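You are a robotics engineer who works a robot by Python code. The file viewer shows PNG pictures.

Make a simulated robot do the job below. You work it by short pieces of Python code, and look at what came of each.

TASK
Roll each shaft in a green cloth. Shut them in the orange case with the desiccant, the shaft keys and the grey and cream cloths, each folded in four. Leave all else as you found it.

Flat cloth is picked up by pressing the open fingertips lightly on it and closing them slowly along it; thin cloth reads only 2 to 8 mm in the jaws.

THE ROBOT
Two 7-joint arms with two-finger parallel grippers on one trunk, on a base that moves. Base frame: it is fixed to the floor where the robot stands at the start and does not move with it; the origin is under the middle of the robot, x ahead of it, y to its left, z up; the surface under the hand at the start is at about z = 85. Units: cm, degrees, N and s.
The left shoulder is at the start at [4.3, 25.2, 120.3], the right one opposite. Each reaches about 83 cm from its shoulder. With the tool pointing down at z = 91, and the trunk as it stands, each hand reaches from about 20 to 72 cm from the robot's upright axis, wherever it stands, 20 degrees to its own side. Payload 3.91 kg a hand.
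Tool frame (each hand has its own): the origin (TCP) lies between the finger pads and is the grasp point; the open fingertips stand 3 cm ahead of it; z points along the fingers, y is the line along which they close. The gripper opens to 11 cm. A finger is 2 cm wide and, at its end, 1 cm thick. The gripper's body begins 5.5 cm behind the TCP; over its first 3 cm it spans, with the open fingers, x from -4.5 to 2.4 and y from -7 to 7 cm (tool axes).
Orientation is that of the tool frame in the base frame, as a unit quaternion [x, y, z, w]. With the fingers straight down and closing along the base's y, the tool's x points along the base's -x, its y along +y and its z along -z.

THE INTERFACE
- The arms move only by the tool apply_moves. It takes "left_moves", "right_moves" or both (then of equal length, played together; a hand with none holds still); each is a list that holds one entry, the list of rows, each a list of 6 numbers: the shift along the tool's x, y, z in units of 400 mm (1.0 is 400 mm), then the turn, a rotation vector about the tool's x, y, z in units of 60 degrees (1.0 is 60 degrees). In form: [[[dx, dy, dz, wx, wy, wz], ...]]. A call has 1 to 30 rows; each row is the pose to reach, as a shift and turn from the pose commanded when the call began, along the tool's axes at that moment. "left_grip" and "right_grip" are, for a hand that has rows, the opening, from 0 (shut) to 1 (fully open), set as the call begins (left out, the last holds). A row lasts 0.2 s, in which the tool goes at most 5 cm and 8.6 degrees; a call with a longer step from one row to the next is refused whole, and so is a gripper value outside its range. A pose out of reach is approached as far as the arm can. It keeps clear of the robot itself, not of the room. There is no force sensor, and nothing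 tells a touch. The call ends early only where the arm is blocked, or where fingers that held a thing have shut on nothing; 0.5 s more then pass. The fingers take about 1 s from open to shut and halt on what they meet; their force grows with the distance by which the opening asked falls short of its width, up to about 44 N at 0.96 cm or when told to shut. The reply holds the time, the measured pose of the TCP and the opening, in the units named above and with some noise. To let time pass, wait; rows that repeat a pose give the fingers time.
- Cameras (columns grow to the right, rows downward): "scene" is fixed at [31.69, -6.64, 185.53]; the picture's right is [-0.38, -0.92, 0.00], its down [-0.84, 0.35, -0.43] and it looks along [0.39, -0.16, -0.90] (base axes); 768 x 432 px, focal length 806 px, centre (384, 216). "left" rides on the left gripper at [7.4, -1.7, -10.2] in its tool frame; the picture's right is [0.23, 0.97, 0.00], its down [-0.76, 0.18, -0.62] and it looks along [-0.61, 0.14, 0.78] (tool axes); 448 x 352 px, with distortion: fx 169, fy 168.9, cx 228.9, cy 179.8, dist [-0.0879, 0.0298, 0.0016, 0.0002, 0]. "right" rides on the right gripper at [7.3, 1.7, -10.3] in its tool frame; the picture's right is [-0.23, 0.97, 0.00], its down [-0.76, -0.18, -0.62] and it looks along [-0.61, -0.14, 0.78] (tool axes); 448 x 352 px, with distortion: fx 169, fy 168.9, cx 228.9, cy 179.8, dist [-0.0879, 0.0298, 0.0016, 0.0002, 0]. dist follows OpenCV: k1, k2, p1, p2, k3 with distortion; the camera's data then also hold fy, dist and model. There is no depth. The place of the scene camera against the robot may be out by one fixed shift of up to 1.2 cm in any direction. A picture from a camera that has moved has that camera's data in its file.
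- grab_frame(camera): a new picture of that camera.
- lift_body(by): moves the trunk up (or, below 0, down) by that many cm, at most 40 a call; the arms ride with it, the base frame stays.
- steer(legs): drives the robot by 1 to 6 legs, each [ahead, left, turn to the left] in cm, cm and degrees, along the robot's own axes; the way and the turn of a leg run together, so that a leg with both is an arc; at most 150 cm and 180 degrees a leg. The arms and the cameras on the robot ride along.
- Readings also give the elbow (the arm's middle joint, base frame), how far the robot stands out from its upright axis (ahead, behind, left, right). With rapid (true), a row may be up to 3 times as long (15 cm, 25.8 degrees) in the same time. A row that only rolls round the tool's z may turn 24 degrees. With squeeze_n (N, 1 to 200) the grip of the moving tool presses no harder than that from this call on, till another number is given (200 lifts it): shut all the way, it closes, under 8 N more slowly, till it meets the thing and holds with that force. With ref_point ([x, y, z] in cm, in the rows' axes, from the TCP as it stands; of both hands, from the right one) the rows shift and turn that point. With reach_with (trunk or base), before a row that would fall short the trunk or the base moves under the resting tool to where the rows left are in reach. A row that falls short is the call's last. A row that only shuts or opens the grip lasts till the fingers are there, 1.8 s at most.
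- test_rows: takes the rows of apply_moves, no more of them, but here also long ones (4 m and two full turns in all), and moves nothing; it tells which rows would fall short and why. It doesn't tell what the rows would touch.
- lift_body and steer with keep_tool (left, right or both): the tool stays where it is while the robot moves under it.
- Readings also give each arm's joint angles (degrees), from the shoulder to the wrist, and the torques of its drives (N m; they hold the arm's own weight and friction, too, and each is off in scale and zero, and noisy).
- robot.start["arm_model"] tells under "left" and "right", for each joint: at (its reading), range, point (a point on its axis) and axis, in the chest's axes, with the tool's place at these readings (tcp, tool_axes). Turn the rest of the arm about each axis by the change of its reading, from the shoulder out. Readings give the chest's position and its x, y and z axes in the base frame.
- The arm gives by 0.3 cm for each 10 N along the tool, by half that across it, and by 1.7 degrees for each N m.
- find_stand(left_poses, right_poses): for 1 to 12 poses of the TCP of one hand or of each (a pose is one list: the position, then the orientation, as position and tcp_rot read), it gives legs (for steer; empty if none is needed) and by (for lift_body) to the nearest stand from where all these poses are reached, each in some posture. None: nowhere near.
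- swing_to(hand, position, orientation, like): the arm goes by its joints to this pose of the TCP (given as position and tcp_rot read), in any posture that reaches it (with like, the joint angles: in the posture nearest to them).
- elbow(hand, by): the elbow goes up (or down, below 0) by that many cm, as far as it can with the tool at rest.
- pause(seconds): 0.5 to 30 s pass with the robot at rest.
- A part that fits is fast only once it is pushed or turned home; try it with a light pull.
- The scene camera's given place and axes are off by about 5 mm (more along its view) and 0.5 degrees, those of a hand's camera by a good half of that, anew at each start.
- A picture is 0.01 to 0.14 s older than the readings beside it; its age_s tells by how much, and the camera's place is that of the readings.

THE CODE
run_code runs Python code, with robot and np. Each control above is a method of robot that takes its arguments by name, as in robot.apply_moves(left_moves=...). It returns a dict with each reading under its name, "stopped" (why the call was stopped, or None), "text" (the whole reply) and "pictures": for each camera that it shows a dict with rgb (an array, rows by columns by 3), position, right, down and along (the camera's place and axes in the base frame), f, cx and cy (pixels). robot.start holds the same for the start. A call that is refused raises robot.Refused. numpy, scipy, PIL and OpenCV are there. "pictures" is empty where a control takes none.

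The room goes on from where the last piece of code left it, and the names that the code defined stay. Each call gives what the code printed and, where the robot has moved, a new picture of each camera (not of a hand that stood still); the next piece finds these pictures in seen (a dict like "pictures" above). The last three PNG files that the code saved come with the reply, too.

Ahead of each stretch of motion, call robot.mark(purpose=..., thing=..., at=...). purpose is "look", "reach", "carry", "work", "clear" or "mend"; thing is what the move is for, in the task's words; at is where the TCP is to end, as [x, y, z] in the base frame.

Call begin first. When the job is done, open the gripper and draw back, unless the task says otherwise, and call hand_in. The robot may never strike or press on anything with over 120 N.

Request:
begin()

```text
The code runs in /workdir/runs/start0.
time: 0.0
left_position: [59.33, 6.36, 100.23]
left_tcp_rot: [0.003, 1.0, -0.003, 0.0]
left_grip_width: 11.01
left_joint angles: [83.8, -1.6, -37.4, 61.3, 36.9, -115.3, 37.0]
left_joint torques: [21.0, -2.19, 3.08, 4.37, 0.06, -0.08, 0.16]
left_elbow: [35.3, 22.41, 108.19]
right_position: [28.66, -22.73, 123.6]
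right_tcp_rot: [0.0, 1.0, -0.004, -0.001]
right_grip_width: 11.01
right_joint angles: [6.6, 132.7, 48.8, 128.7, -39.9, 84.6, -120.4]
right_joint torques: [8.19, 4.03, 3.83, -5.2, -0.06, 0.02, 0.02]
right_elbow: [11.5, -48.09, 143.49]
trunk travel left (down, up): [-45.9, 5.5]
robot x, y, heading: [0.07, 0.03, -0.3]
stands out: [65.0, 28.0, 32.0, 56.0]
chest position: [2.41, -0.0, 120.91]
chest axes: [[0.9446, 0.0, -0.3283], [0.0, 1.0, 0.0], [0.3283, 0.0, 0.9446]]
at 0 s; pictures: scene, right, left
```

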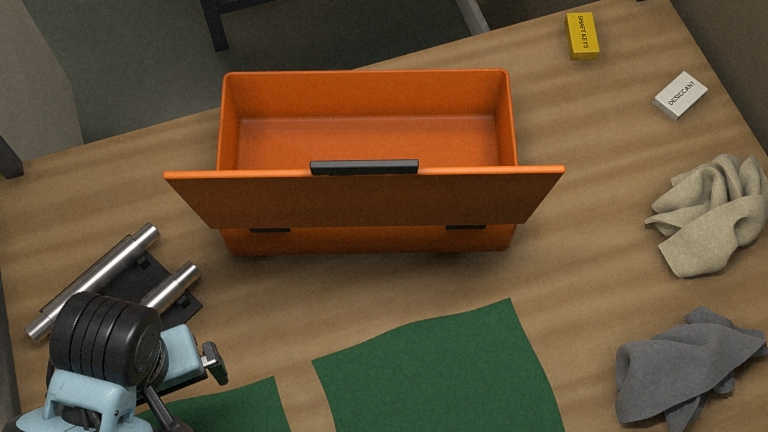

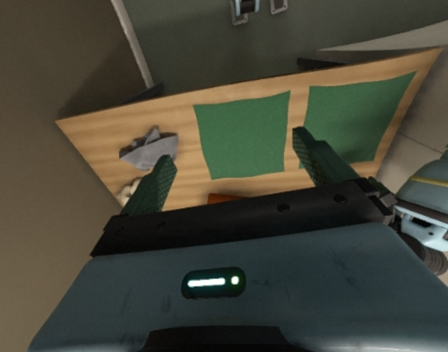

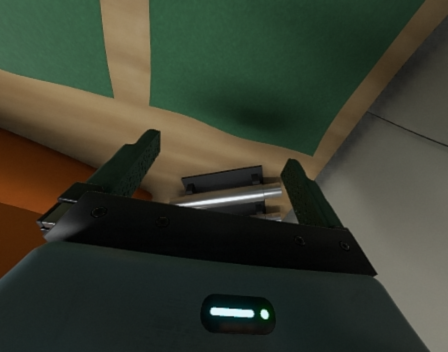

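```python
import numpy as np, cv2, json
from PIL import Image
s=robot.start
print(s.keys())
print(s['text'])
print(s['arm_model'])
for k,p in s['pictures'].items():
    print(k,{a:(b if a!='rgb' else b.shape) for a,b in p.items()})
    im=Image.fromarray(p['rgb']); im=im.resize((im.width*2,im.height*2),Image.LANCZOS); im.save(f'{k}0.png')
```

```text
dict_keys(['stopped', 'text', 'time', 'left_position', 'left_tcp_rot', 'left_grip_width', 'left_joint angles', 'left_joint torques', 'left_elbow', 'right_position', 'right_tcp_rot', 'right_grip_width', 'right_joint angles', 'right_joint torques', 'right_elbow', 'trunk travel left (down, up)', 'robot x, y, heading', 'stands out', 'chest position', 'chest axes', 'pictures', 'arm_model'])
time: 0.0
left_position: [59.33, 6.36, 100.23]
left_tcp_rot: [0.003, 1.0, -0.003, 0.0]
left_grip_width: 11.01
left_joint angles: [83.8, -1.6, -37.4, 61.3, 36.9, -115.3, 37.0]
left_joint torques: [21.0, -2.19, 3.08, 4.37, 0.06, -0.08, 0.16]
left_elbow: [35.3, 22.41, 108.19]
right_position: [28.66, -22.73, 123.6]
right_tcp_rot: [0.0, 1.0, -0.004, -0.001]
right_grip_width: 11.01
right_joint angles: [6.6, 132.7, 48.8, 128.7, -39.9, 84.6, -120.4]
right_joint torques: [8.19, 4.03, 3.83, -5.2, -0.06, 0.02, 0.02]
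right_elbow: [11.5, -48.09, 143.49]
trunk travel left (down, up): [-45.9, 5.5]
robot x, y, heading: [0.07, 0.03, -0.3]
stands out: [65.0, 28.0, 32.0, 56.0]
chest position: [2.41, -0.0, 120.91]
chest axes: [[0.9446, 0.0, -0.3283], [0.0, 1.0, 0.0], [0.3283, 0.0, 0.9446]]
{'left': {'at': [83.79, -1.61, -37.38, 61.31, 36.88, -115.31, 37.03], 'range': [[-66.0, 170.0], [-23.0, 147.0], [-147.0, 147.0], [2.0, 144.0], [-164.0, 164.0], [-115.0, 115.0], [-172.0, 172.0]], 'point': [[2.0, 18.2, 0.0], [2.0, 25.2, 0.0], [11.92, 24.92, -1.08], [35.28, 22.45, -1.23], [43.08, 17.88, 3.67], [54.31, 6.48, 17.09], [56.12, 6.45, 11.9]], 'axis': [[0.0, -1.0, 0.0], [0.1083, 0.0, 0.9941], [-0.9937, 0.0281, 0.1082], [-0.0879, -0.7943, -0.6011], [-0.5377, 0.5458, -0.6426], [-0.5735, -0.7954, -0.1958], [-0.3288, 0.0046, 0.9444]], 'slides': [False, False, False, False, False, False, False], 'tcp': [60.56, 6.39, -0.85], 'tool_axes': [[-0.9444, 0.0047, -0.3288], [0.006, 1.0, -0.0028], [0.3288, -0.0046, -0.9444]]}, 'right': {'at': [6.64, 132.69, 48.84, 128.69, -39.87, 84.56, -120.36], 'range': [[-66.0, 170.0], [-23.0, 147.0], [-147.0, 147.0], [2.0, 144.0], [-164.0, 164.0], [-115.0, 115.0], [-172.0, 172.0]], 'point': [[2.0, -18.2, 0.0], [2.0, -25.2, 0.0], [1.22, -32.54, 6.72], [1.16, -48.13, 24.29], [7.09, -40.46, 27.7], [17.73, -22.54, 29.11], [19.52, -22.59, 23.91]], 'axis': [[0.0, -1.0, 0.0], [-0.9933, 0.0, -0.1157], [-0.0784, -0.735, 0.6735], [-0.8038, 0.4463, 0.3935], [0.5094, 0.8579, 0.0674], [-0.814, 0.5057, -0.2857], [0.3263, -0.0088, -0.9452]], 'slides': [False, False, False, False, False, False, False], 'tcp': [23.93, -22.71, 11.15], 'tool_axes': [[-0.9453, 0.0003, -0.3263], [0.0032, 1.0, -0.0082], [0.3263, -0.0088, -0.9452]]}}
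scene {'position': array([ 31.69,  -6.64, 185.53]), 'right': array([-0.3831, -0.9237,  0.    ]), 'down': array([-0.8352,  0.3464, -0.4271]), 'along': array([ 0.3945, -0.1636, -0.9042]), 'f': 806.1, 'cx': 384.0, 'cy': 216.0, 'age_s': 0.093, 'rgb': (432, 768, 3)}
right {'position': array([ 21.33, -20.89, 133.94]), 'right': array([ 0.2285,  0.9735, -0.0101]), 'down': array([ 0.7636, -0.1728,  0.6221]), 'along': array([ 0.6039, -0.1498, -0.7829]), 'f': 169.0, 'cx': 228.9, 'cy': 179.8, 'fy': 168.9, 'dist': array([-0.0879,  0.0298,  0.0016,  0.0002,  0.    ]), 'model': 'radial', 'age_s': 0.107, 'rgb': (352, 448, 3)}
left {'position': array([ 52.05,   4.81, 110.5 ]), 'right': array([-0.2217,  0.9751, -0.005 ]), 'down': array([0.7632, 0.1767, 0.6215]), 'along': array([ 0.6069,  0.1339, -0.7834]), 'f': 169.0, 'cx': 228.9, 'cy': 179.8, 'fy': 168.9, 'dist': array([-0.0879,  0.0298,  0.0016,  0.0002,  0.    ]), 'model': 'radial', 'age_s': 0.102, 'rgb': (352, 448, 3)}
at 0 s; pictures: scene0.png, right0.png, left0.png
```

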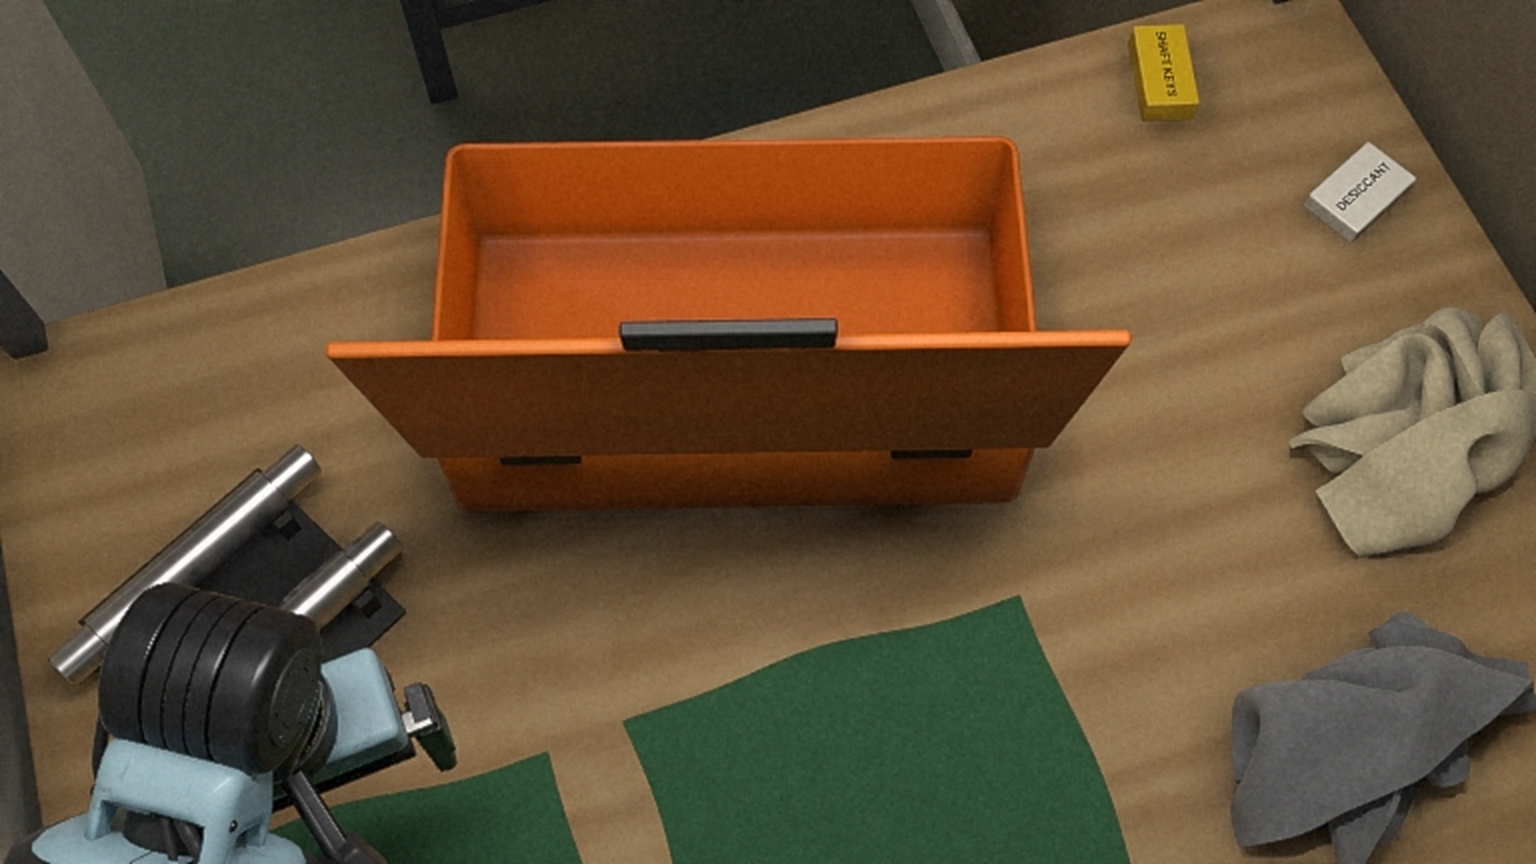

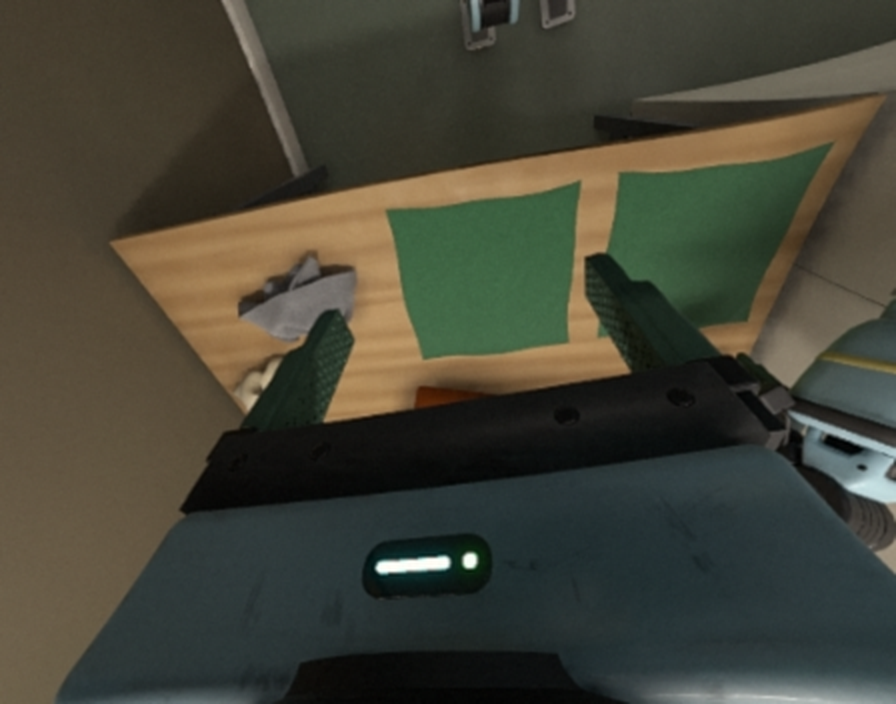

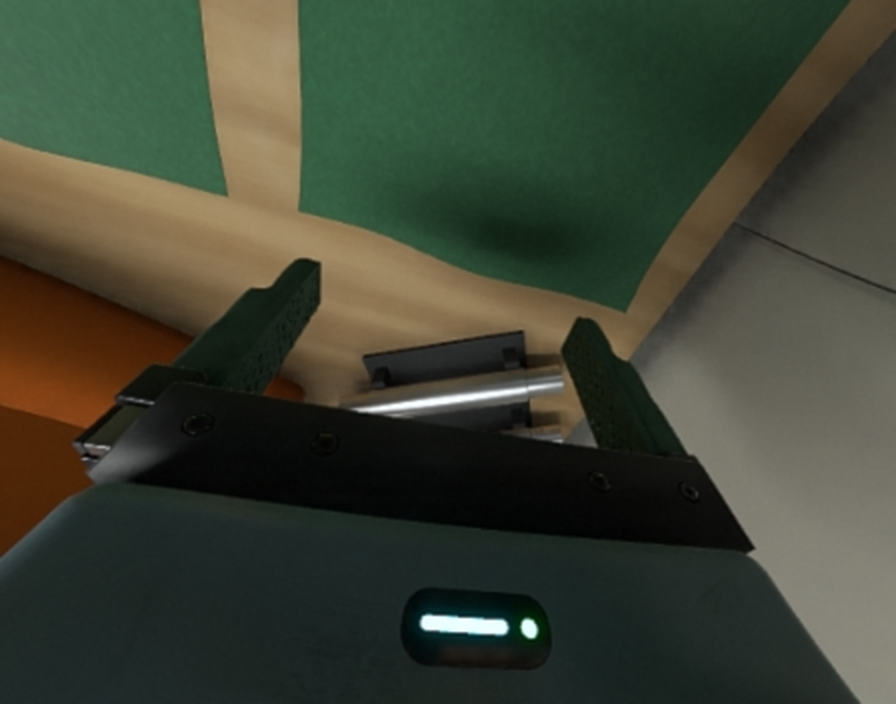

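```python
from scipy.spatial.transform import Rotation as Rot, Slerp
def camR(p): return np.array([p['right'],p['down'],p['along']],float)
def camK(p): return np.array([[p['f'],0,p['cx']],[0,p.get('fy',p['f']),p['cy']],[0,0,1.]])
def proj(p,X):
    X=np.atleast_2d(np.array(X,float)); c=(X-np.array(p['position']))@camR(p).T
    x=c[:,0]/c[:,2]; y=c[:,1]/c[:,2]
    if 'dist' in p:
        k1,k2,p1,p2,k3=p['dist']; r2=x*x+y*y; f=1+k1*r2+k2*r2*r2+k3*r2**3
        x,y=x*f+2*p1*x*y+p2*(r2+2*x*x), y*f+p1*(r2+2*y*y)+2*p2*x*y
    uv=np.c_[p['f']*x+p['cx'],p.get('fy',p['f'])*y+p['cy']]
    uv[c[:,2]<=0.1]=-1e4
    return uv
def ray(p,uv):
    uv=np.atleast_2d(np.array(uv,float))
    if 'dist' in p:
        n=cv2.undistortPointsIter(uv.reshape(-1,1,2),camK(p),np.array(p['dist'],float),None,None,(cv2.TERM_CRITERIA_COUNT|cv2.TERM_CRITERIA_EPS,100,1e-9)).reshape(-1,2)
    else: n=(uv-[p['cx'],p['cy']])/p['f']
    d=np.c_[n,np.ones(len(n))]@camR(p)
    return d/np.linalg.norm(d,axis=1,keepdims=True)
def bp(p,uv,z=85.):
    d=ray(p,uv); o=np.array(p['position']); t=(z-o[2])/d[:,2]
    return o+d*t[:,None]
def tri(obs):
    A=np.zeros((3,3));b=np.zeros(3)
    for p,uv in obs:
        d=ray(p,uv)[0];M=np.eye(3)-np.outer(d,d);A+=M;b+=M@np.array(p['position'])
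    X=np.linalg.solve(A,b)
    return X,[np.round(proj(p,X)[0]-uv,1) for p,uv in obs]
def ortho(p,xr=(10,105),yr=(-85,35),z=85.,s=10,grid=10):
    xs=np.arange(xr[1],xr[0],-1/s); ys=np.arange(yr[1],yr[0],-1/s)
    Y,X=np.meshgrid(ys,xs); P=np.c_[X.ravel(),Y.ravel(),np.full(X.size,z)]
    uv=proj(p,P).astype(np.float32)
    im=cv2.remap(np.ascontiguousarray(p['rgb']),uv[:,0].reshape(X.shape),uv[:,1].reshape(X.shape),cv2.INTER_CUBIC)
    if grid:
        ov=im.copy()
        for x in range(int(np.ceil(xr[0]/grid)*grid),int(xr[1])+1,grid):
            r=int(round((xr[1]-x)*s)); cv2.line(ov,(0,r),(im.shape[1],r),(255,255,255),1)
        for y in range(int(np.ceil(yr[0]/grid)*grid),int(yr[1])+1,grid):
            c=int(round((yr[1]-y)*s)); cv2.line(ov,(c,0),(c,im.shape[0]),(255,255,255),1)
        im=cv2.addWeighted(im,.75,ov,.25,0)
        for x in range(int(np.ceil(xr[0]/grid)*grid),int(xr[1])+1,grid):
            r=int(round((xr[1]-x)*s)); cv2.putText(im,str(x),(2,r-2),cv2.FONT_HERSHEY_SIMPLEX,.45,(255,255,0),1)
        for y in range(int(np.ceil(yr[0]/grid)*grid),int(yr[1])+1,grid):
            c=int(round((yr[1]-y)*s)); cv2.putText(im,str(y),(c+2,12),cv2.FONT_HERSHEY_SIMPLEX,.45,(0,255,255),1)
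    return im
def save(im,n): Image.fromarray(im).save(n)
P0=robot.start['pictures']
for k in P0: save(ortho(P0[k]),f'o_{k}.png')
```

```text
at 0 s; pictures: o_scene.png, o_right.png, o_left.png
```

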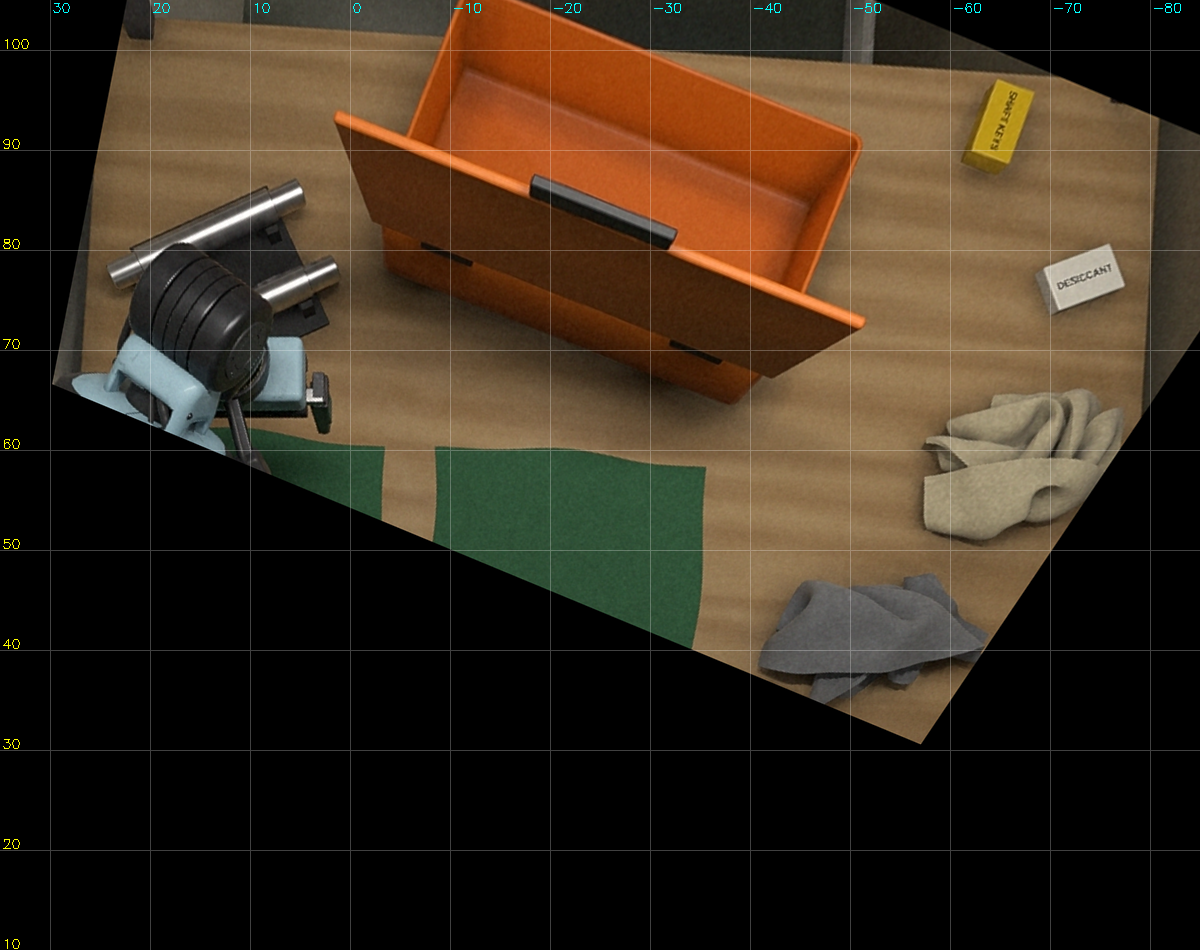

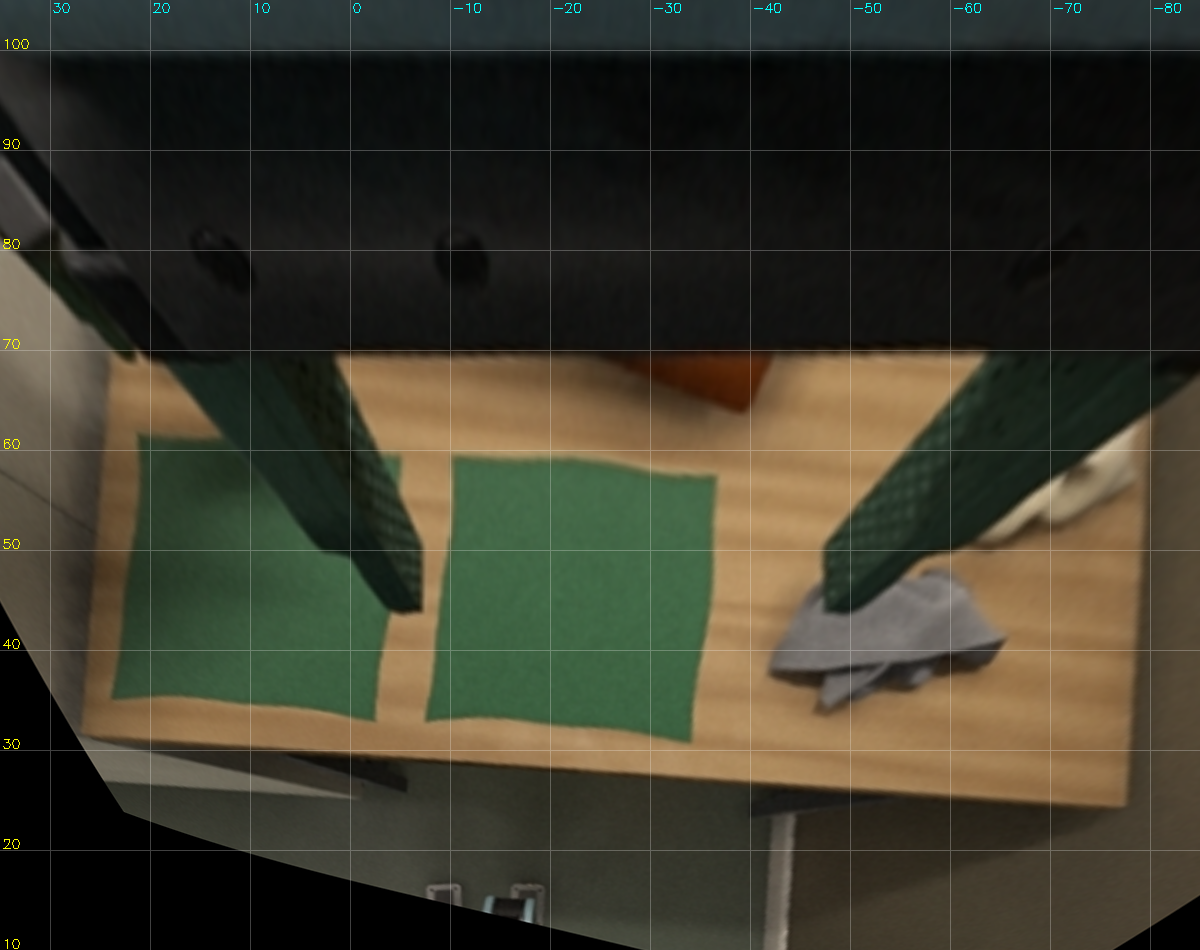

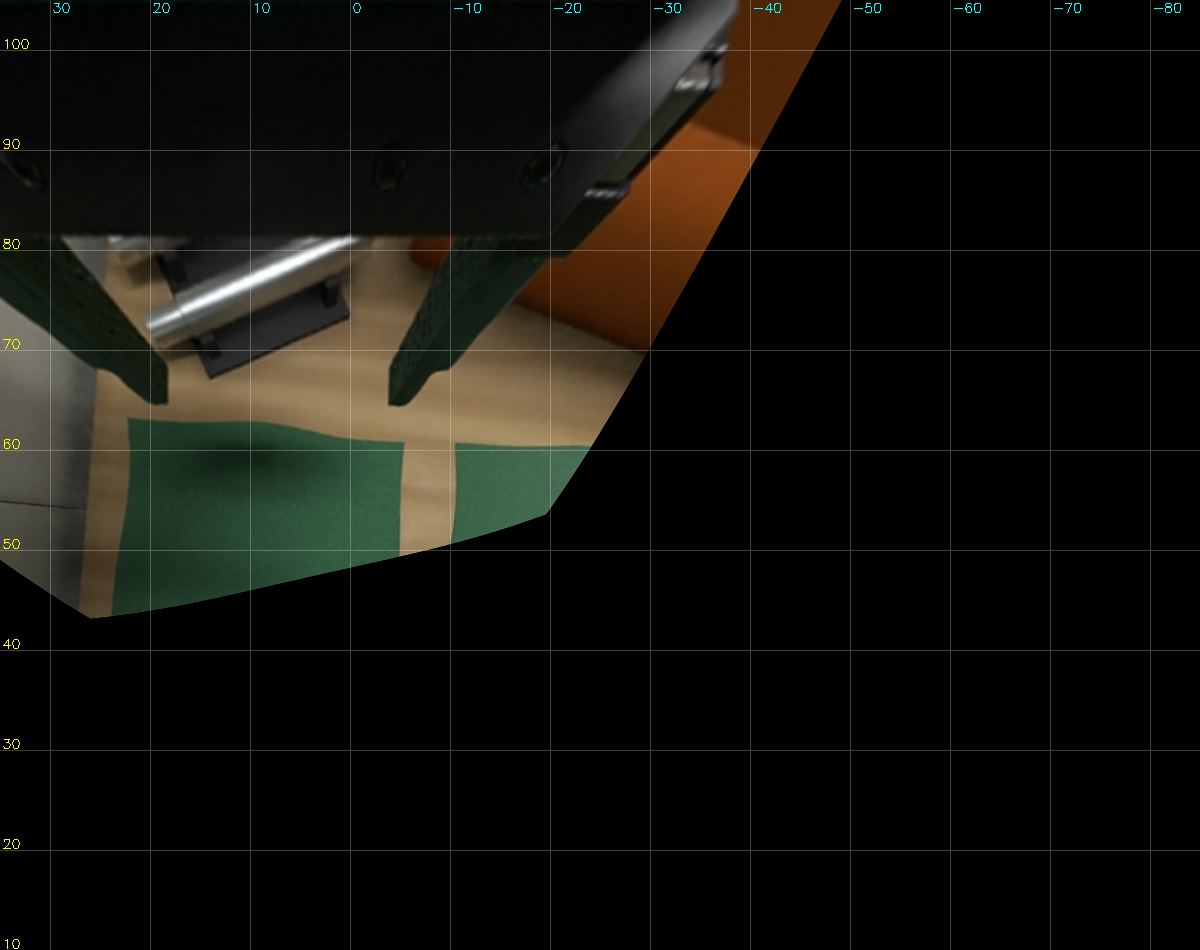

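```python
import time
def crop(p,u0,v0,u1,v1,k=6,name='c.png',gamma=1.0,tick=10):
    rgb=p['rgb'] if isinstance(p,dict) else p
    im=rgb[v0:v1,u0:u1].astype(np.float32)/255
    im=(np.clip(im,0,1)**gamma*255).astype(np.uint8)
    im=cv2.resize(im,None,fx=k,fy=k,interpolation=cv2.INTER_CUBIC)
    for u in range((u0//tick+1)*tick,u1,tick):
        c=int((u-u0+.5)*k); cv2.line(im,(c,0),(c,6),(255,255,0),1)
        if u%(2*tick)==0: cv2.putText(im,str(u),(c-12,18),cv2.FONT_HERSHEY_SIMPLEX,.4,(255,255,0),1)
    for v in range((v0//tick+1)*tick,v1,tick):
        r=int((v-v0+.5)*k); cv2.line(im,(0,r),(6,r),(255,255,0),1)
        if v%(2*tick)==0: cv2.putText(im,str(v),(8,r+4),cv2.FONT_HERSHEY_SIMPLEX,.4,(255,255,0),1)
    save(im,name); return im
def avg(cam,n=6):
    ps=[robot.grab_frame(camera=cam)['pictures'][cam] for i in range(n)]
    p=dict(ps[-1]); p['rgb']=np.mean([q['rgb'].astype(np.float32) for q in ps],0).round().astype(np.uint8)
    for k in ('position','right','down','along'): p[k]=np.mean([q[k] for q in ps],0)
    return p
r=robot.grab_frame(camera='scene'); print(r['text'])
S0=avg('scene');L0=avg('left');R0=avg('right')
crop(S0,10,205,240,400,5,'a.png',.7)
crop(L0,130,120,330,240,6,'b.png',.7)
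crop(S0,590,130,768,432,4,'c.png',.8)
print(robot.grab_frame(camera='scene')['text'])
```

```text
taken
taken
at 0 s; pictures: a.png, b.png, c.png
```

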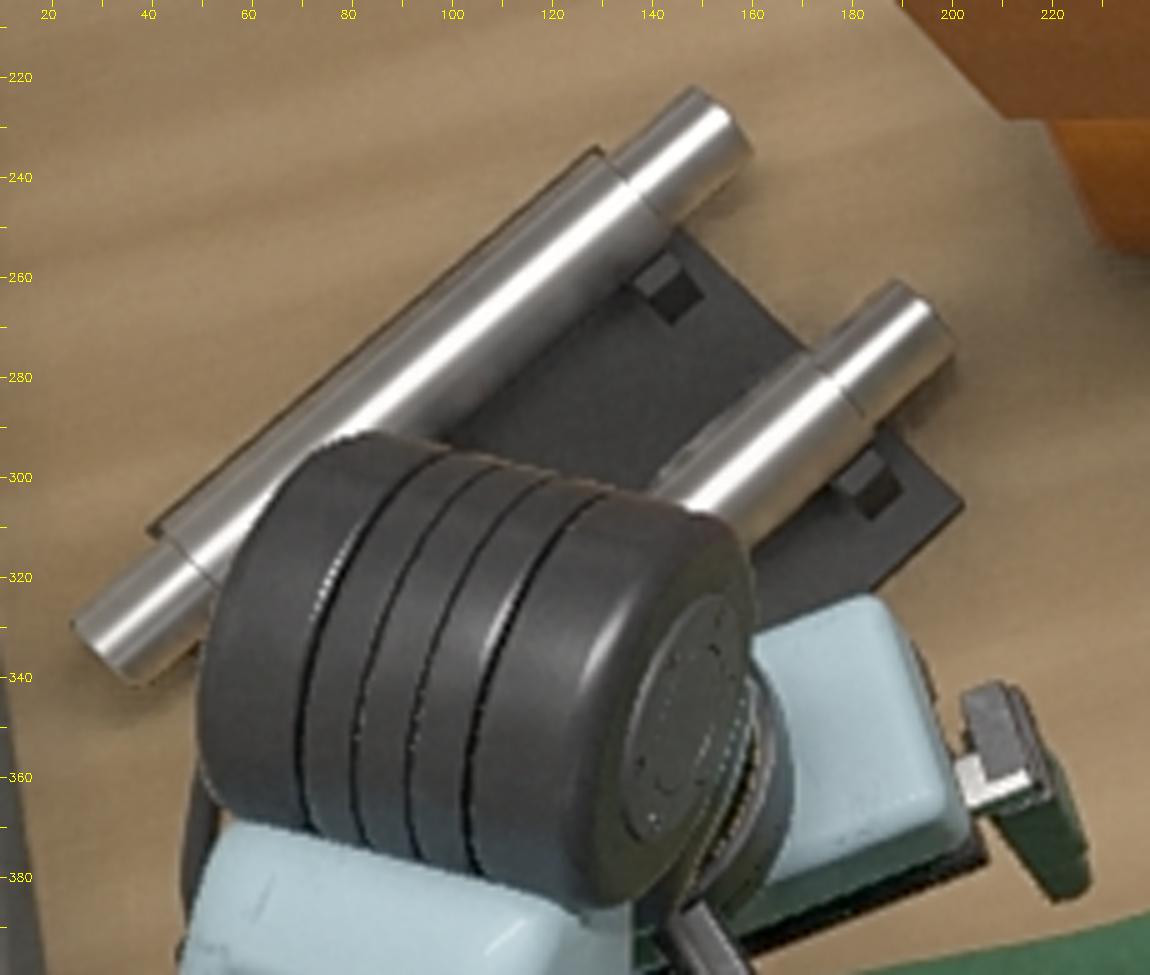

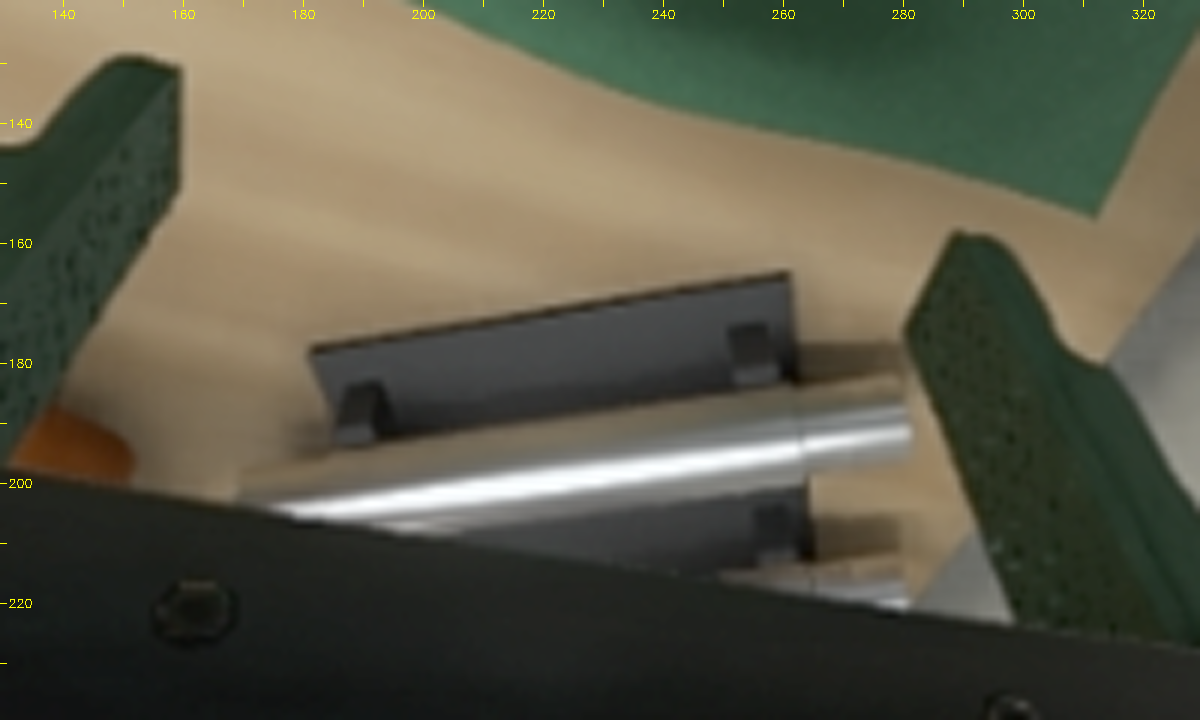

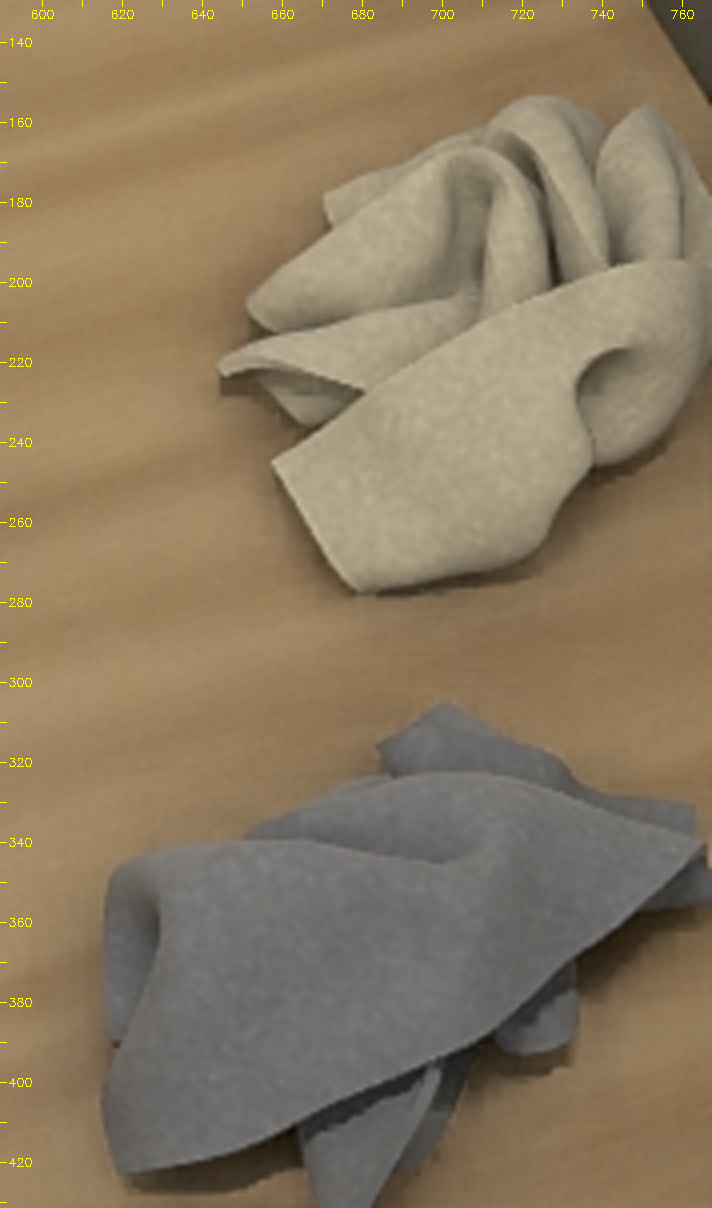

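```python
def gmask(p):
    a=cv2.resize(p['rgb'],None,fx=4,fy=4,interpolation=cv2.INTER_CUBIC).astype(float)
    return ((a[...,1]-a[...,0])/(a.sum(-1)+30)>0.035).astype(np.uint8)
def corner_near(m,uv,dirv,rad=8):
    ys,xs=np.nonzero(m); u=(xs+.5)/4-.5; v=(ys+.5)/4-.5
    k=(abs(u-uv[0])<rad)&(abs(v-uv[1])<rad); u=u[k];v=v[k]
    sc=u*dirv[0]+v*dirv[1]; i=np.argsort(-sc)[:3]
    return np.array([u[i].mean(),v[i].mean()])
mS,mL,mR=gmask(S0),gmask(L0),gmask(R0)
cS={'Afr':corner_near(mS,(274,376),(.5,-1)),'Bfl':corner_near(mS,(312,360),(-1,-.5)),'Bfr':corner_near(mS,(510,298),(.5,-1))}
cL={'Afl':corner_near(mL,(312,155),(.3,1)),'Afr':corner_near(mL,(150,105),(-1,1)),'Bfl':corner_near(mL,(114,98),(1,1))}
cR={'Afl':corner_near(mR,(374,160),(1,1),4),'Afr':corner_near(mR,(299,168),(-1,1),3),'Bfl':corner_near(mR,(284,171),(1,1),4),'Bfr':corner_near(mR,(212,179),(-1,1),4),
 'Anl':corner_near(mR,(416,71),(1,-1)),'Anr':corner_near(mR,(310,86),(-1,-1)),'Bnl':corner_near(mR,(290,91),(1,-1)),'Bnr':corner_near(mR,(193,105),(-1,-1))}
for n,c,p in (('S',cS,S0),('L',cL,L0),('R',cR,R0)):
    for k,v in c.items(): print(n,k,v.round(1),bp(p,v)[0].round(2))
for k in ['Afl','Afr','Bfl','Bfr']:
    obs=[(p,c[k]) for c,p in ((cS,S0),(cL,L0),(cR,R0)) if k in c]
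    print(k,tri(obs))
    if k in cL: print('  LR',tri([(L0,cL[k]),(R0,cR[k])]))
print('rack',tri([(S0,(202,305.5)),(L0,(180.5,177.5))]), bp(S0,(202,305.5)),bp(L0,(180.5,177.5)))
for z in (87,88):
  print(z,'far shaft',bp(S0,[(30,335.5),(154,227.5)],z),'near',bp(S0,[(195,267)],z),bp(L0,[(280,188.5),(169,204)],z))
print('rack',bp(S0,[(202,305.5),(129,233.5),(38.5,310)],85.3),bp(L0,[(180.5,177.5),(261,165)],85.3))
```

```text
S Afr [272.9 376.2] [60.28 -3.33 85.  ]
S Bfl [312.1 360.5] [60.29 -8.6  85.  ]
S Bfr [509.1 298.2] [ 58.19 -35.45  85.  ]
L Afl [311.7 155. ] [63.1  22.09 85.  ]
L Afr [149.8 105. ] [60.74 -5.24 85.  ]
L Bfl [112.4  96.6] [ 60.61 -10.64  85.  ]
R Afl [372.5 158.9] [60.96 20.84 85.  ]
R Afr [299.6 166.9] [58.89 -4.64 85.  ]
R Bfl [282.7 169.9] [ 58.9  -10.59  85.  ]
R Bfr [211.7 178. ] [ 56.84 -36.22  85.  ]
R Anl [414.3  72.5] [35.43 23.57 85.  ]
R Anr [310.3  86.7] [33.21 -2.13 85.  ]
R Bnl [288.6  91.3] [33.2  -7.83 85.  ]
R Bnr [193.9 105.4] [ 31.08 -33.72  85.  ]
Afl (array([65.62797865, 25.88719299, 79.22194967]), [array([-0.5, -0. ]), array([ 0.3, -0.1])])
  LR (array([65.62797865, 25.88719299, 79.22194967]), [array([-0.5, -0. ]), array([ 0.3, -0.1])])
Afr (array([60.10342805, -4.27771318, 84.89410251]), [array([ 7.7, -1.3]), array([ 6.7, -3.3]), array([0.9, 2.4])])
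  LR (array([60.04605792, -4.81370172, 84.72712488]), [array([ 3.5, -4.7]), array([-0.8,  2.3])])
Bfl (array([60.16074748, -9.84004429, 84.68006558]), [array([ 9.6, -2.1]), array([ 6.3, -2.6]), array([2. , 1.9])])
  LR (array([ 60.24353433, -10.62672629,  84.23986951]), [array([ 2.5, -3.7]), array([-0.5,  1.8])])
Bfr (array([ 59.00315523, -36.75148316,  81.94702572]), [array([ 2.8, -1.1]), array([ 1. , -0.3])])
rack (array([70.68294685,  1.24136545, 88.84112652]), [array([5.6, 1.5]), array([3.1, 3.1])]) [[72.70663492  2.17169448 85.        ]] [[ 7.33479102e+01 -2.42061176e-02  8.50000000e+01]]
87 far shaft [[76.3893261  23.23893171 87.        ]
 [84.93239062  4.71392515 87.        ]] near [[77.34386178  1.28376241 87.        ]] [[70.12081218 18.5523303  87.        ]
 [79.12989539 -1.66002357 87.        ]]
88 far shaft [[75.93566401 22.93568466 88.        ]
 [84.39202332  4.59869197 88.        ]] near [[76.88051191  1.20334261 88.        ]] [[69.35184145 17.96755029 88.        ]
 [77.97755941 -1.38470341 88.        ]]
rack [[72.58423374  2.14539877 85.3       ]
 [86.28407987  8.29582301 85.3       ]
 [80.15590613 22.01032318 85.3       ]] [[7.30973465e+01 3.26668955e-02 8.53000000e+01]
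 [6.69890572e+01 1.39488207e+01 8.53000000e+01]]
at 0 s; pictures: none, as the robot has not moved
```

```python
crop(R0,280,0,448,300,4,'a.png',.6)
crop(S0,0,0,300,432,3,'b.png',.55)
crop(S0,420,0,768,200,4,'c.png',.55)
def pose(r,h): return np.array(r[h+'_position']),Rot.from_quat(r[h+'_tcp_rot'])
p,R=pose(robot.start,'left')
pts=[[x,y,3] for x in(-1,1) for y in(-5.5,-6.5,5.5,6.5)]
for q in pts: 
    X=p+R.apply(q); print(q,proj(S0,X).round(1),proj(L0,X).round(1))
```

```text
[-1, -5.5, 3] [[223.8 363.1]] [[165.7 150.3]]
[-1, -6.5, 3] [[232.3 359.7]] [[154.4 148.2]]
[-1, 5.5, 3] [[127.5 400.5]] [[280.7 172.9]]
[-1, 6.5, 3] [[118.6 404. ]] [[290.  174.7]]
[1, -5.5, 3] [[229.2 379.5]] [[166.  129.4]]
[1, -6.5, 3] [[237.8 376.1]] [[153.8 127. ]]
[1, 5.5, 3] [[132.2 417.6]] [[289.6 155.6]]
[1, 6.5, 3] [[123.2 421.2]] [[299.4 157.9]]
at 0 s; pictures: a.png, b.png, c.png
```

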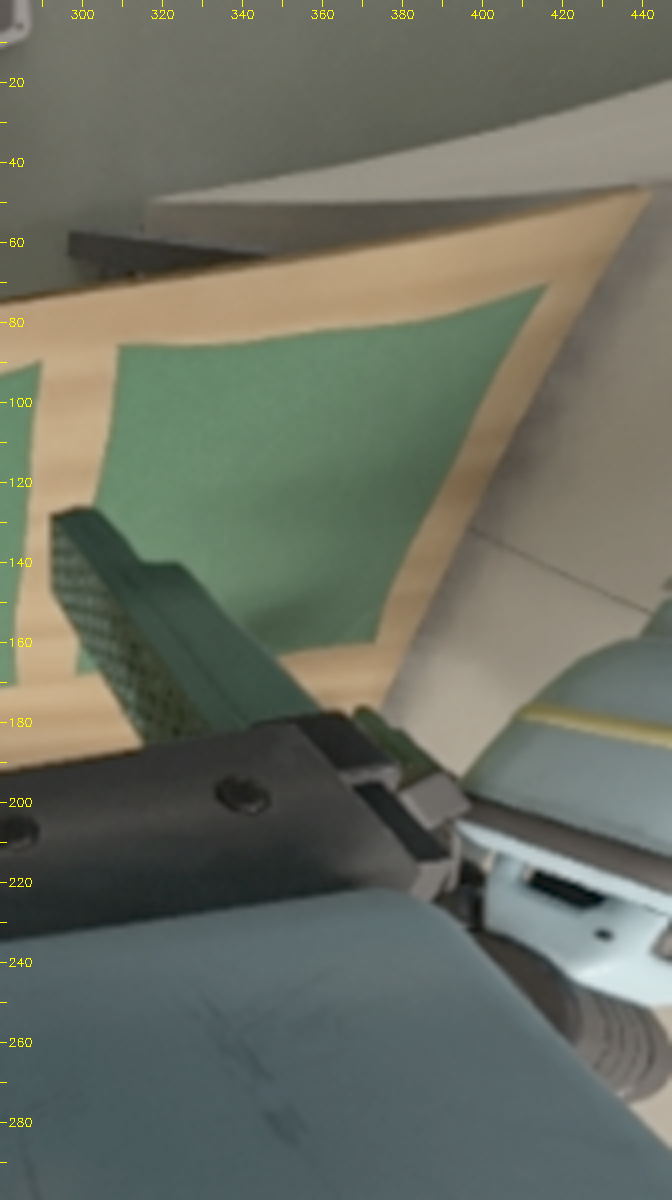

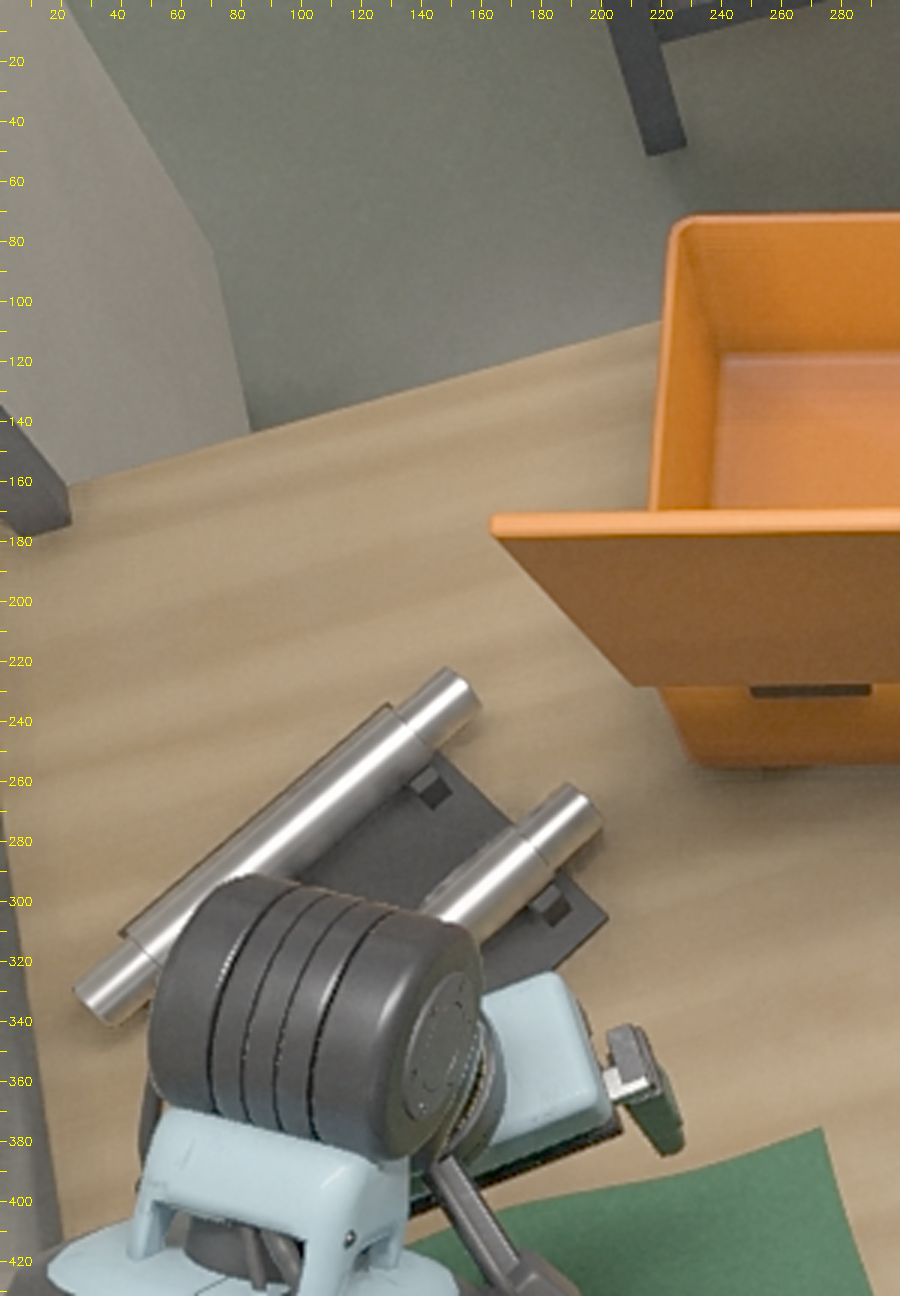

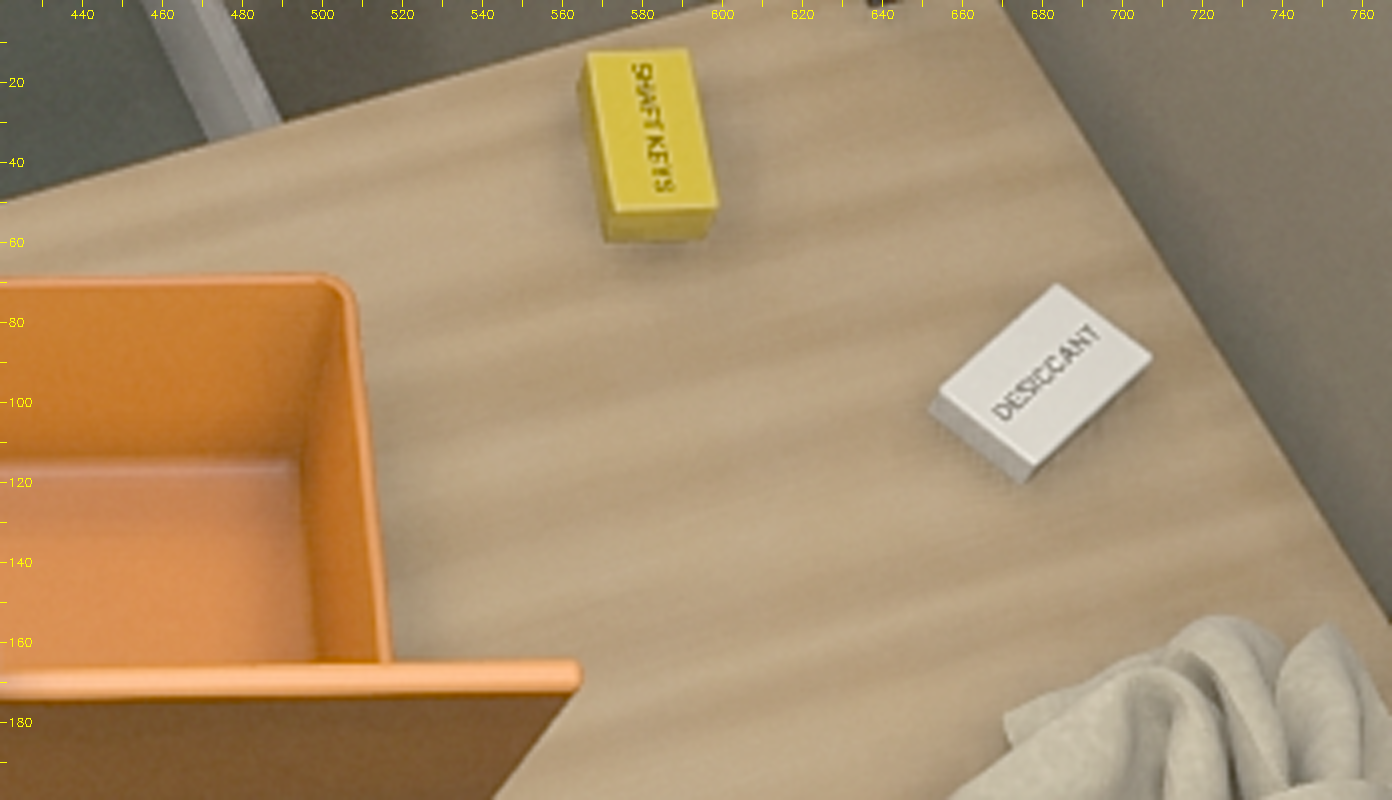

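```python
np.set_printoptions(precision=2,suppress=True,linewidth=150)
print('cab floor',bp(R0,[(315,50),(447,19)],0))
print('cab floor scene',bp(S0,[(83,143),(71,83),(23,0)],0))
print('right wall floor',bp(R0,[(120,0),(153,87)],0),bp(S0,[(470,0),(489,29)],8))
def onplane(p,uv,n,d):
    r=ray(p,uv);o=np.array(p['position']);n=np.array(n,float);t=(d-o@n)/(r@n);return o+r*t[:,None]
print('seam',tri([(L0,(369,112)),(R0,(398,132))]))
for yy in (29,31,33):
    print(yy,onplane(L0,[(369,112),(447,146),(447,250),(447,20)],[0,1,0],yy),onplane(R0,[(398,132),(441,152),(447,45),(447,120),(440,290)],[0,1,0],yy))
print('table',bp(R0,[(56,121),(441,48),(378,175)],85),bp(S0,[(23,161),(219,107),(420,49),(595,1),(668,0),(767,155),(0,255),(20,410)],85))
print('table leg',bp(R0,[(297,60),(163,85)],0))
print('base',bp(R0,[(245,8),(240,20),(278,8)],0))
```

```text
cab floor [[ 31.91  32.66   0.  ]
 [ 36.42 103.45   0.  ]]
cab floor scene [[163.13  25.5    0.  ]
 [183.24  24.05   0.  ]
 [217.25  30.3    0.  ]]
right wall floor [[-17.08 -77.13   0.  ]
 [ 28.23 -80.68   0.  ]] [[161.49 -86.43   8.  ]
 [150.4  -86.96   8.  ]]
seam (array([54.45, 30.03, 81.16]), [array([-1.4, -0.3]), array([ 0.9, -0. ])])
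29 [[ 54.31  29.    82.68]
 [ 54.38  29.    94.89]
 [ 62.06  29.   102.34]
 [ 43.75  29.    83.5 ]] [[ 53.91  29.    81.92]
 [ 53.95  29.    95.65]
 [ 31.87  29.    83.4 ]
 [ 46.42  29.    92.65]
 [ 91.76  29.   115.51]]
31 [[ 54.49  31.    80.38]
 [ 54.58  31.    93.6 ]
 [ 62.89  31.   101.66]
 [ 43.07  31.    81.27]] [[ 55.21  31.    79.84]
 [ 55.26  31.    94.11]
 [ 32.29  31.    81.38]
 [ 47.42  31.    90.99]
 [ 94.58  31.   114.78]]
33 [[ 54.68  33.    78.08]
 [ 54.77  33.    92.31]
 [ 63.72  33.   100.99]
 [ 42.38  33.    79.04]] [[ 56.52  33.    77.75]
 [ 56.57  33.    92.58]
 [ 32.72  33.    79.35]
 [ 48.43  33.    89.33]
 [ 97.41  33.   114.04]]
table [[ 24.6  -76.96  85.  ]
 [ 31.75  26.6   85.  ]
 [ 69.12  25.1   85.  ]] [[103.27  19.37  85.  ]
 [101.27  -9.18  85.  ]
 [ 99.52 -40.73  85.  ]
 [ 97.45 -69.96  85.  ]
 [ 93.21 -80.71  85.  ]
 [ 63.48 -79.13  85.  ]
 [ 90.02  25.23  85.  ]
 [ 68.28  26.99  85.  ]]
table leg [[ 35.14  21.1    0.  ]
 [ 28.9  -72.91   0.  ]]
base [[  2.46  -8.27   0.  ]
 [  6.94 -12.09   0.  ]
 [  6.77  10.36   0.  ]]
at 0 s; pictures: none, as the robot has not moved
```

```python
AM=robot.start['arm_model']
def fk(h,q,chest):
    m=AM[h]; cp,cR=chest
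    Rc=np.eye(3); tc=np.zeros(3); pts=[];axs=[]
    for i in range(7):
        a=np.array(m['axis'][i]);a=a/np.linalg.norm(a);p=np.array(m['point'][i])
        pts.append(Rc@p+tc); axs.append(Rc@a)
        Ri=Rot.from_rotvec(a*np.radians(q[i]-m['at'][i])).as_matrix()
        tc=Rc@(p-Ri@p)+tc; Rc=Rc@Ri
    tcp=Rc@np.array(m['tcp'])+tc; Rt=Rc@np.array(m['tool_axes']).T
    pts=np.array(pts)@cR.T+cp; axs=np.array(axs)@cR.T
    return cR@tcp+cp,cR@Rt,pts,axs
def chest_of(r): return np.array(r['chest position']),np.array(r['chest axes']).T
ST=robot.start
for h in('left','right'):
    t,R,pts,axs=fk(h,ST[h+'_joint angles'],chest_of(ST)); print(t,Rot.from_matrix(R).as_quat());print(pts)
    print(np.linalg.norm(np.diff(np.r_[pts,[t]],axis=0),axis=1))
    t,R,pts,axs=fk(h,np.zeros(7),(np.zeros(3),np.eye(3)));print('zero',t,R,pts,axs)
def rel(p0,R0,p,R):
    return list(np.r_[R0.inv().apply(np.array(p)-p0)/40,np.degrees((R0.inv()*R).as_rotvec())/60])
DOWN=Rot.from_quat([0,1,0,0])
def ori(yaw=0,pitch=0,roll=0):
    # yaw about base z; pitch>0 leans the fingers ahead; roll>0 leans fingers to the left
    return Rot.from_euler('z',yaw,degrees=True)*Rot.from_euler('y',-pitch,degrees=True)*Rot.from_euler('x',roll,degrees=True)*DOWN
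p0,Rr0=pose(ST,'left')
print(robot.test_rows(left_moves=[[rel(p0,Rr0,[73,8,100],ori(-65)),rel(p0,Rr0,[73,8,89],ori(-65))]]))
print(robot.find_stand(left_poses=[list(np.r_[[80,12,89],ori(-65).as_quat()])]))
print(robot.find_stand(right_poses=[list(np.r_[[91,-66,89],ori(-20).as_quat()])]))
print(robot.find_stand(right_poses=[list(np.r_[[82,-27,89],ori(-22).as_quat()])]))
crop(R0,190,0,330,50,8,'a.png',.6)
```

```text
[ 59.34   6.39 100.22] [ 0.  1. -0.  0.]
[[  4.3   18.2  120.25]
 [  4.3   25.2  120.25]
 [ 13.32  24.92 115.98]
 [ 35.33  22.45 108.17]
 [ 44.31  17.88 110.24]
 [ 59.33   6.48 119.22]
 [ 59.33   6.45 113.73]]
[ 7.    9.98 23.49 10.28 20.89  5.5  13.5 ]
zero [  1.99  25.2  -83.  ] [[-1.  0. -0.]
 [ 0.  1. -0.]
 [ 0. -0. -1.]] [[  2.    18.2    0.  ]
 [  2.    25.2    0.  ]
 [  2.    25.2   -9.98]
 [  4.99  25.2  -33.28]
 [  2.    25.2  -43.12]
 [  1.99  25.2  -64.  ]
 [  2.    25.2  -69.5 ]] [[ 0. -1.  0.]
 [ 1.  0. -0.]
 [ 0.  0.  1.]
 [ 0. -1. -0.]
 [ 0. -0.  1.]
 [-0. -1.  0.]
 [ 0.  0.  1.]]
[ 28.68 -22.74 123.55] [-0.    1.   -0.01 -0.  ]
[[  4.3  -18.2  120.25]
 [  4.3  -25.2  120.25]
 [  5.77 -32.54 126.86]
 [ 11.5  -48.13 143.47]
 [ 18.22 -40.46 144.73]
 [ 28.74 -22.54 142.55]
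 [ 28.72 -22.6  137.05]]
[ 7.    9.98 23.49 10.28 20.89  5.5  13.5 ]
zero [  2.02 -25.2  -83.  ] [[-1. -0. -0.]
 [-0.  1. -0.]
 [ 0. -0. -1.]] [[  2.   -18.2    0.  ]
 [  2.   -25.2    0.  ]
 [  2.   -25.2   -9.98]
 [  5.01 -25.2  -33.28]
 [  2.01 -25.2  -43.11]
 [  2.01 -25.2  -64.  ]
 [  2.01 -25.2  -69.5 ]] [[ 0. -1.  0.]
 [-1.  0. -0.]
 [ 0. -0. -1.]
 [ 0. -1.  0.]
 [ 0.  0. -1.]
 [ 0. -1.  0.]
 [-0. -0. -1.]]
{'stopped': None, 'text': 'left hand would fall short: row 1, 2 (row 1: the arm is stretched; short by 7.0 cm and 32.0 degrees; no clear posture reaches the last pose from here; it does with the base 10.0 cm ahead and 0.0 to the left and the trunk moved by -15.0; with reach_with the robot looks for a place from which the rows are in reach)', 'left hand would fall short': 'row 1, 2 (row 1: the arm is stretched; short by 7.0 cm and 32.0 degrees; no clear posture reaches the last pose from here; it does with the base 10.0 cm ahead and 0.0 to the left and the trunk moved by -15.0; with reach_with the robot looks for a place from which the rows are in reach)', 'pictures': {}}
{'stopped': None, 'text': 'legs: [[22.5, -7.5, 0.0]]\nby: -10.0', 'legs': [[22.5, -7.5, 0.0]], 'by': -10.0, 'pictures': {}}
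{'stopped': None, 'text': 'legs: [[112.5, -22.5, 0.0]]\nby: -40.0', 'legs': [[112.5, -22.5, 0.0]], 'by': -40.0, 'pictures': {}}
{'stopped': None, 'text': 'legs: [[22.5, -7.5, 0.0]]\nby: -10.0', 'legs': [[22.5, -7.5, 0.0]], 'by': -10.0, 'pictures': {}}
at 0 s; pictures: scene, a.png
```

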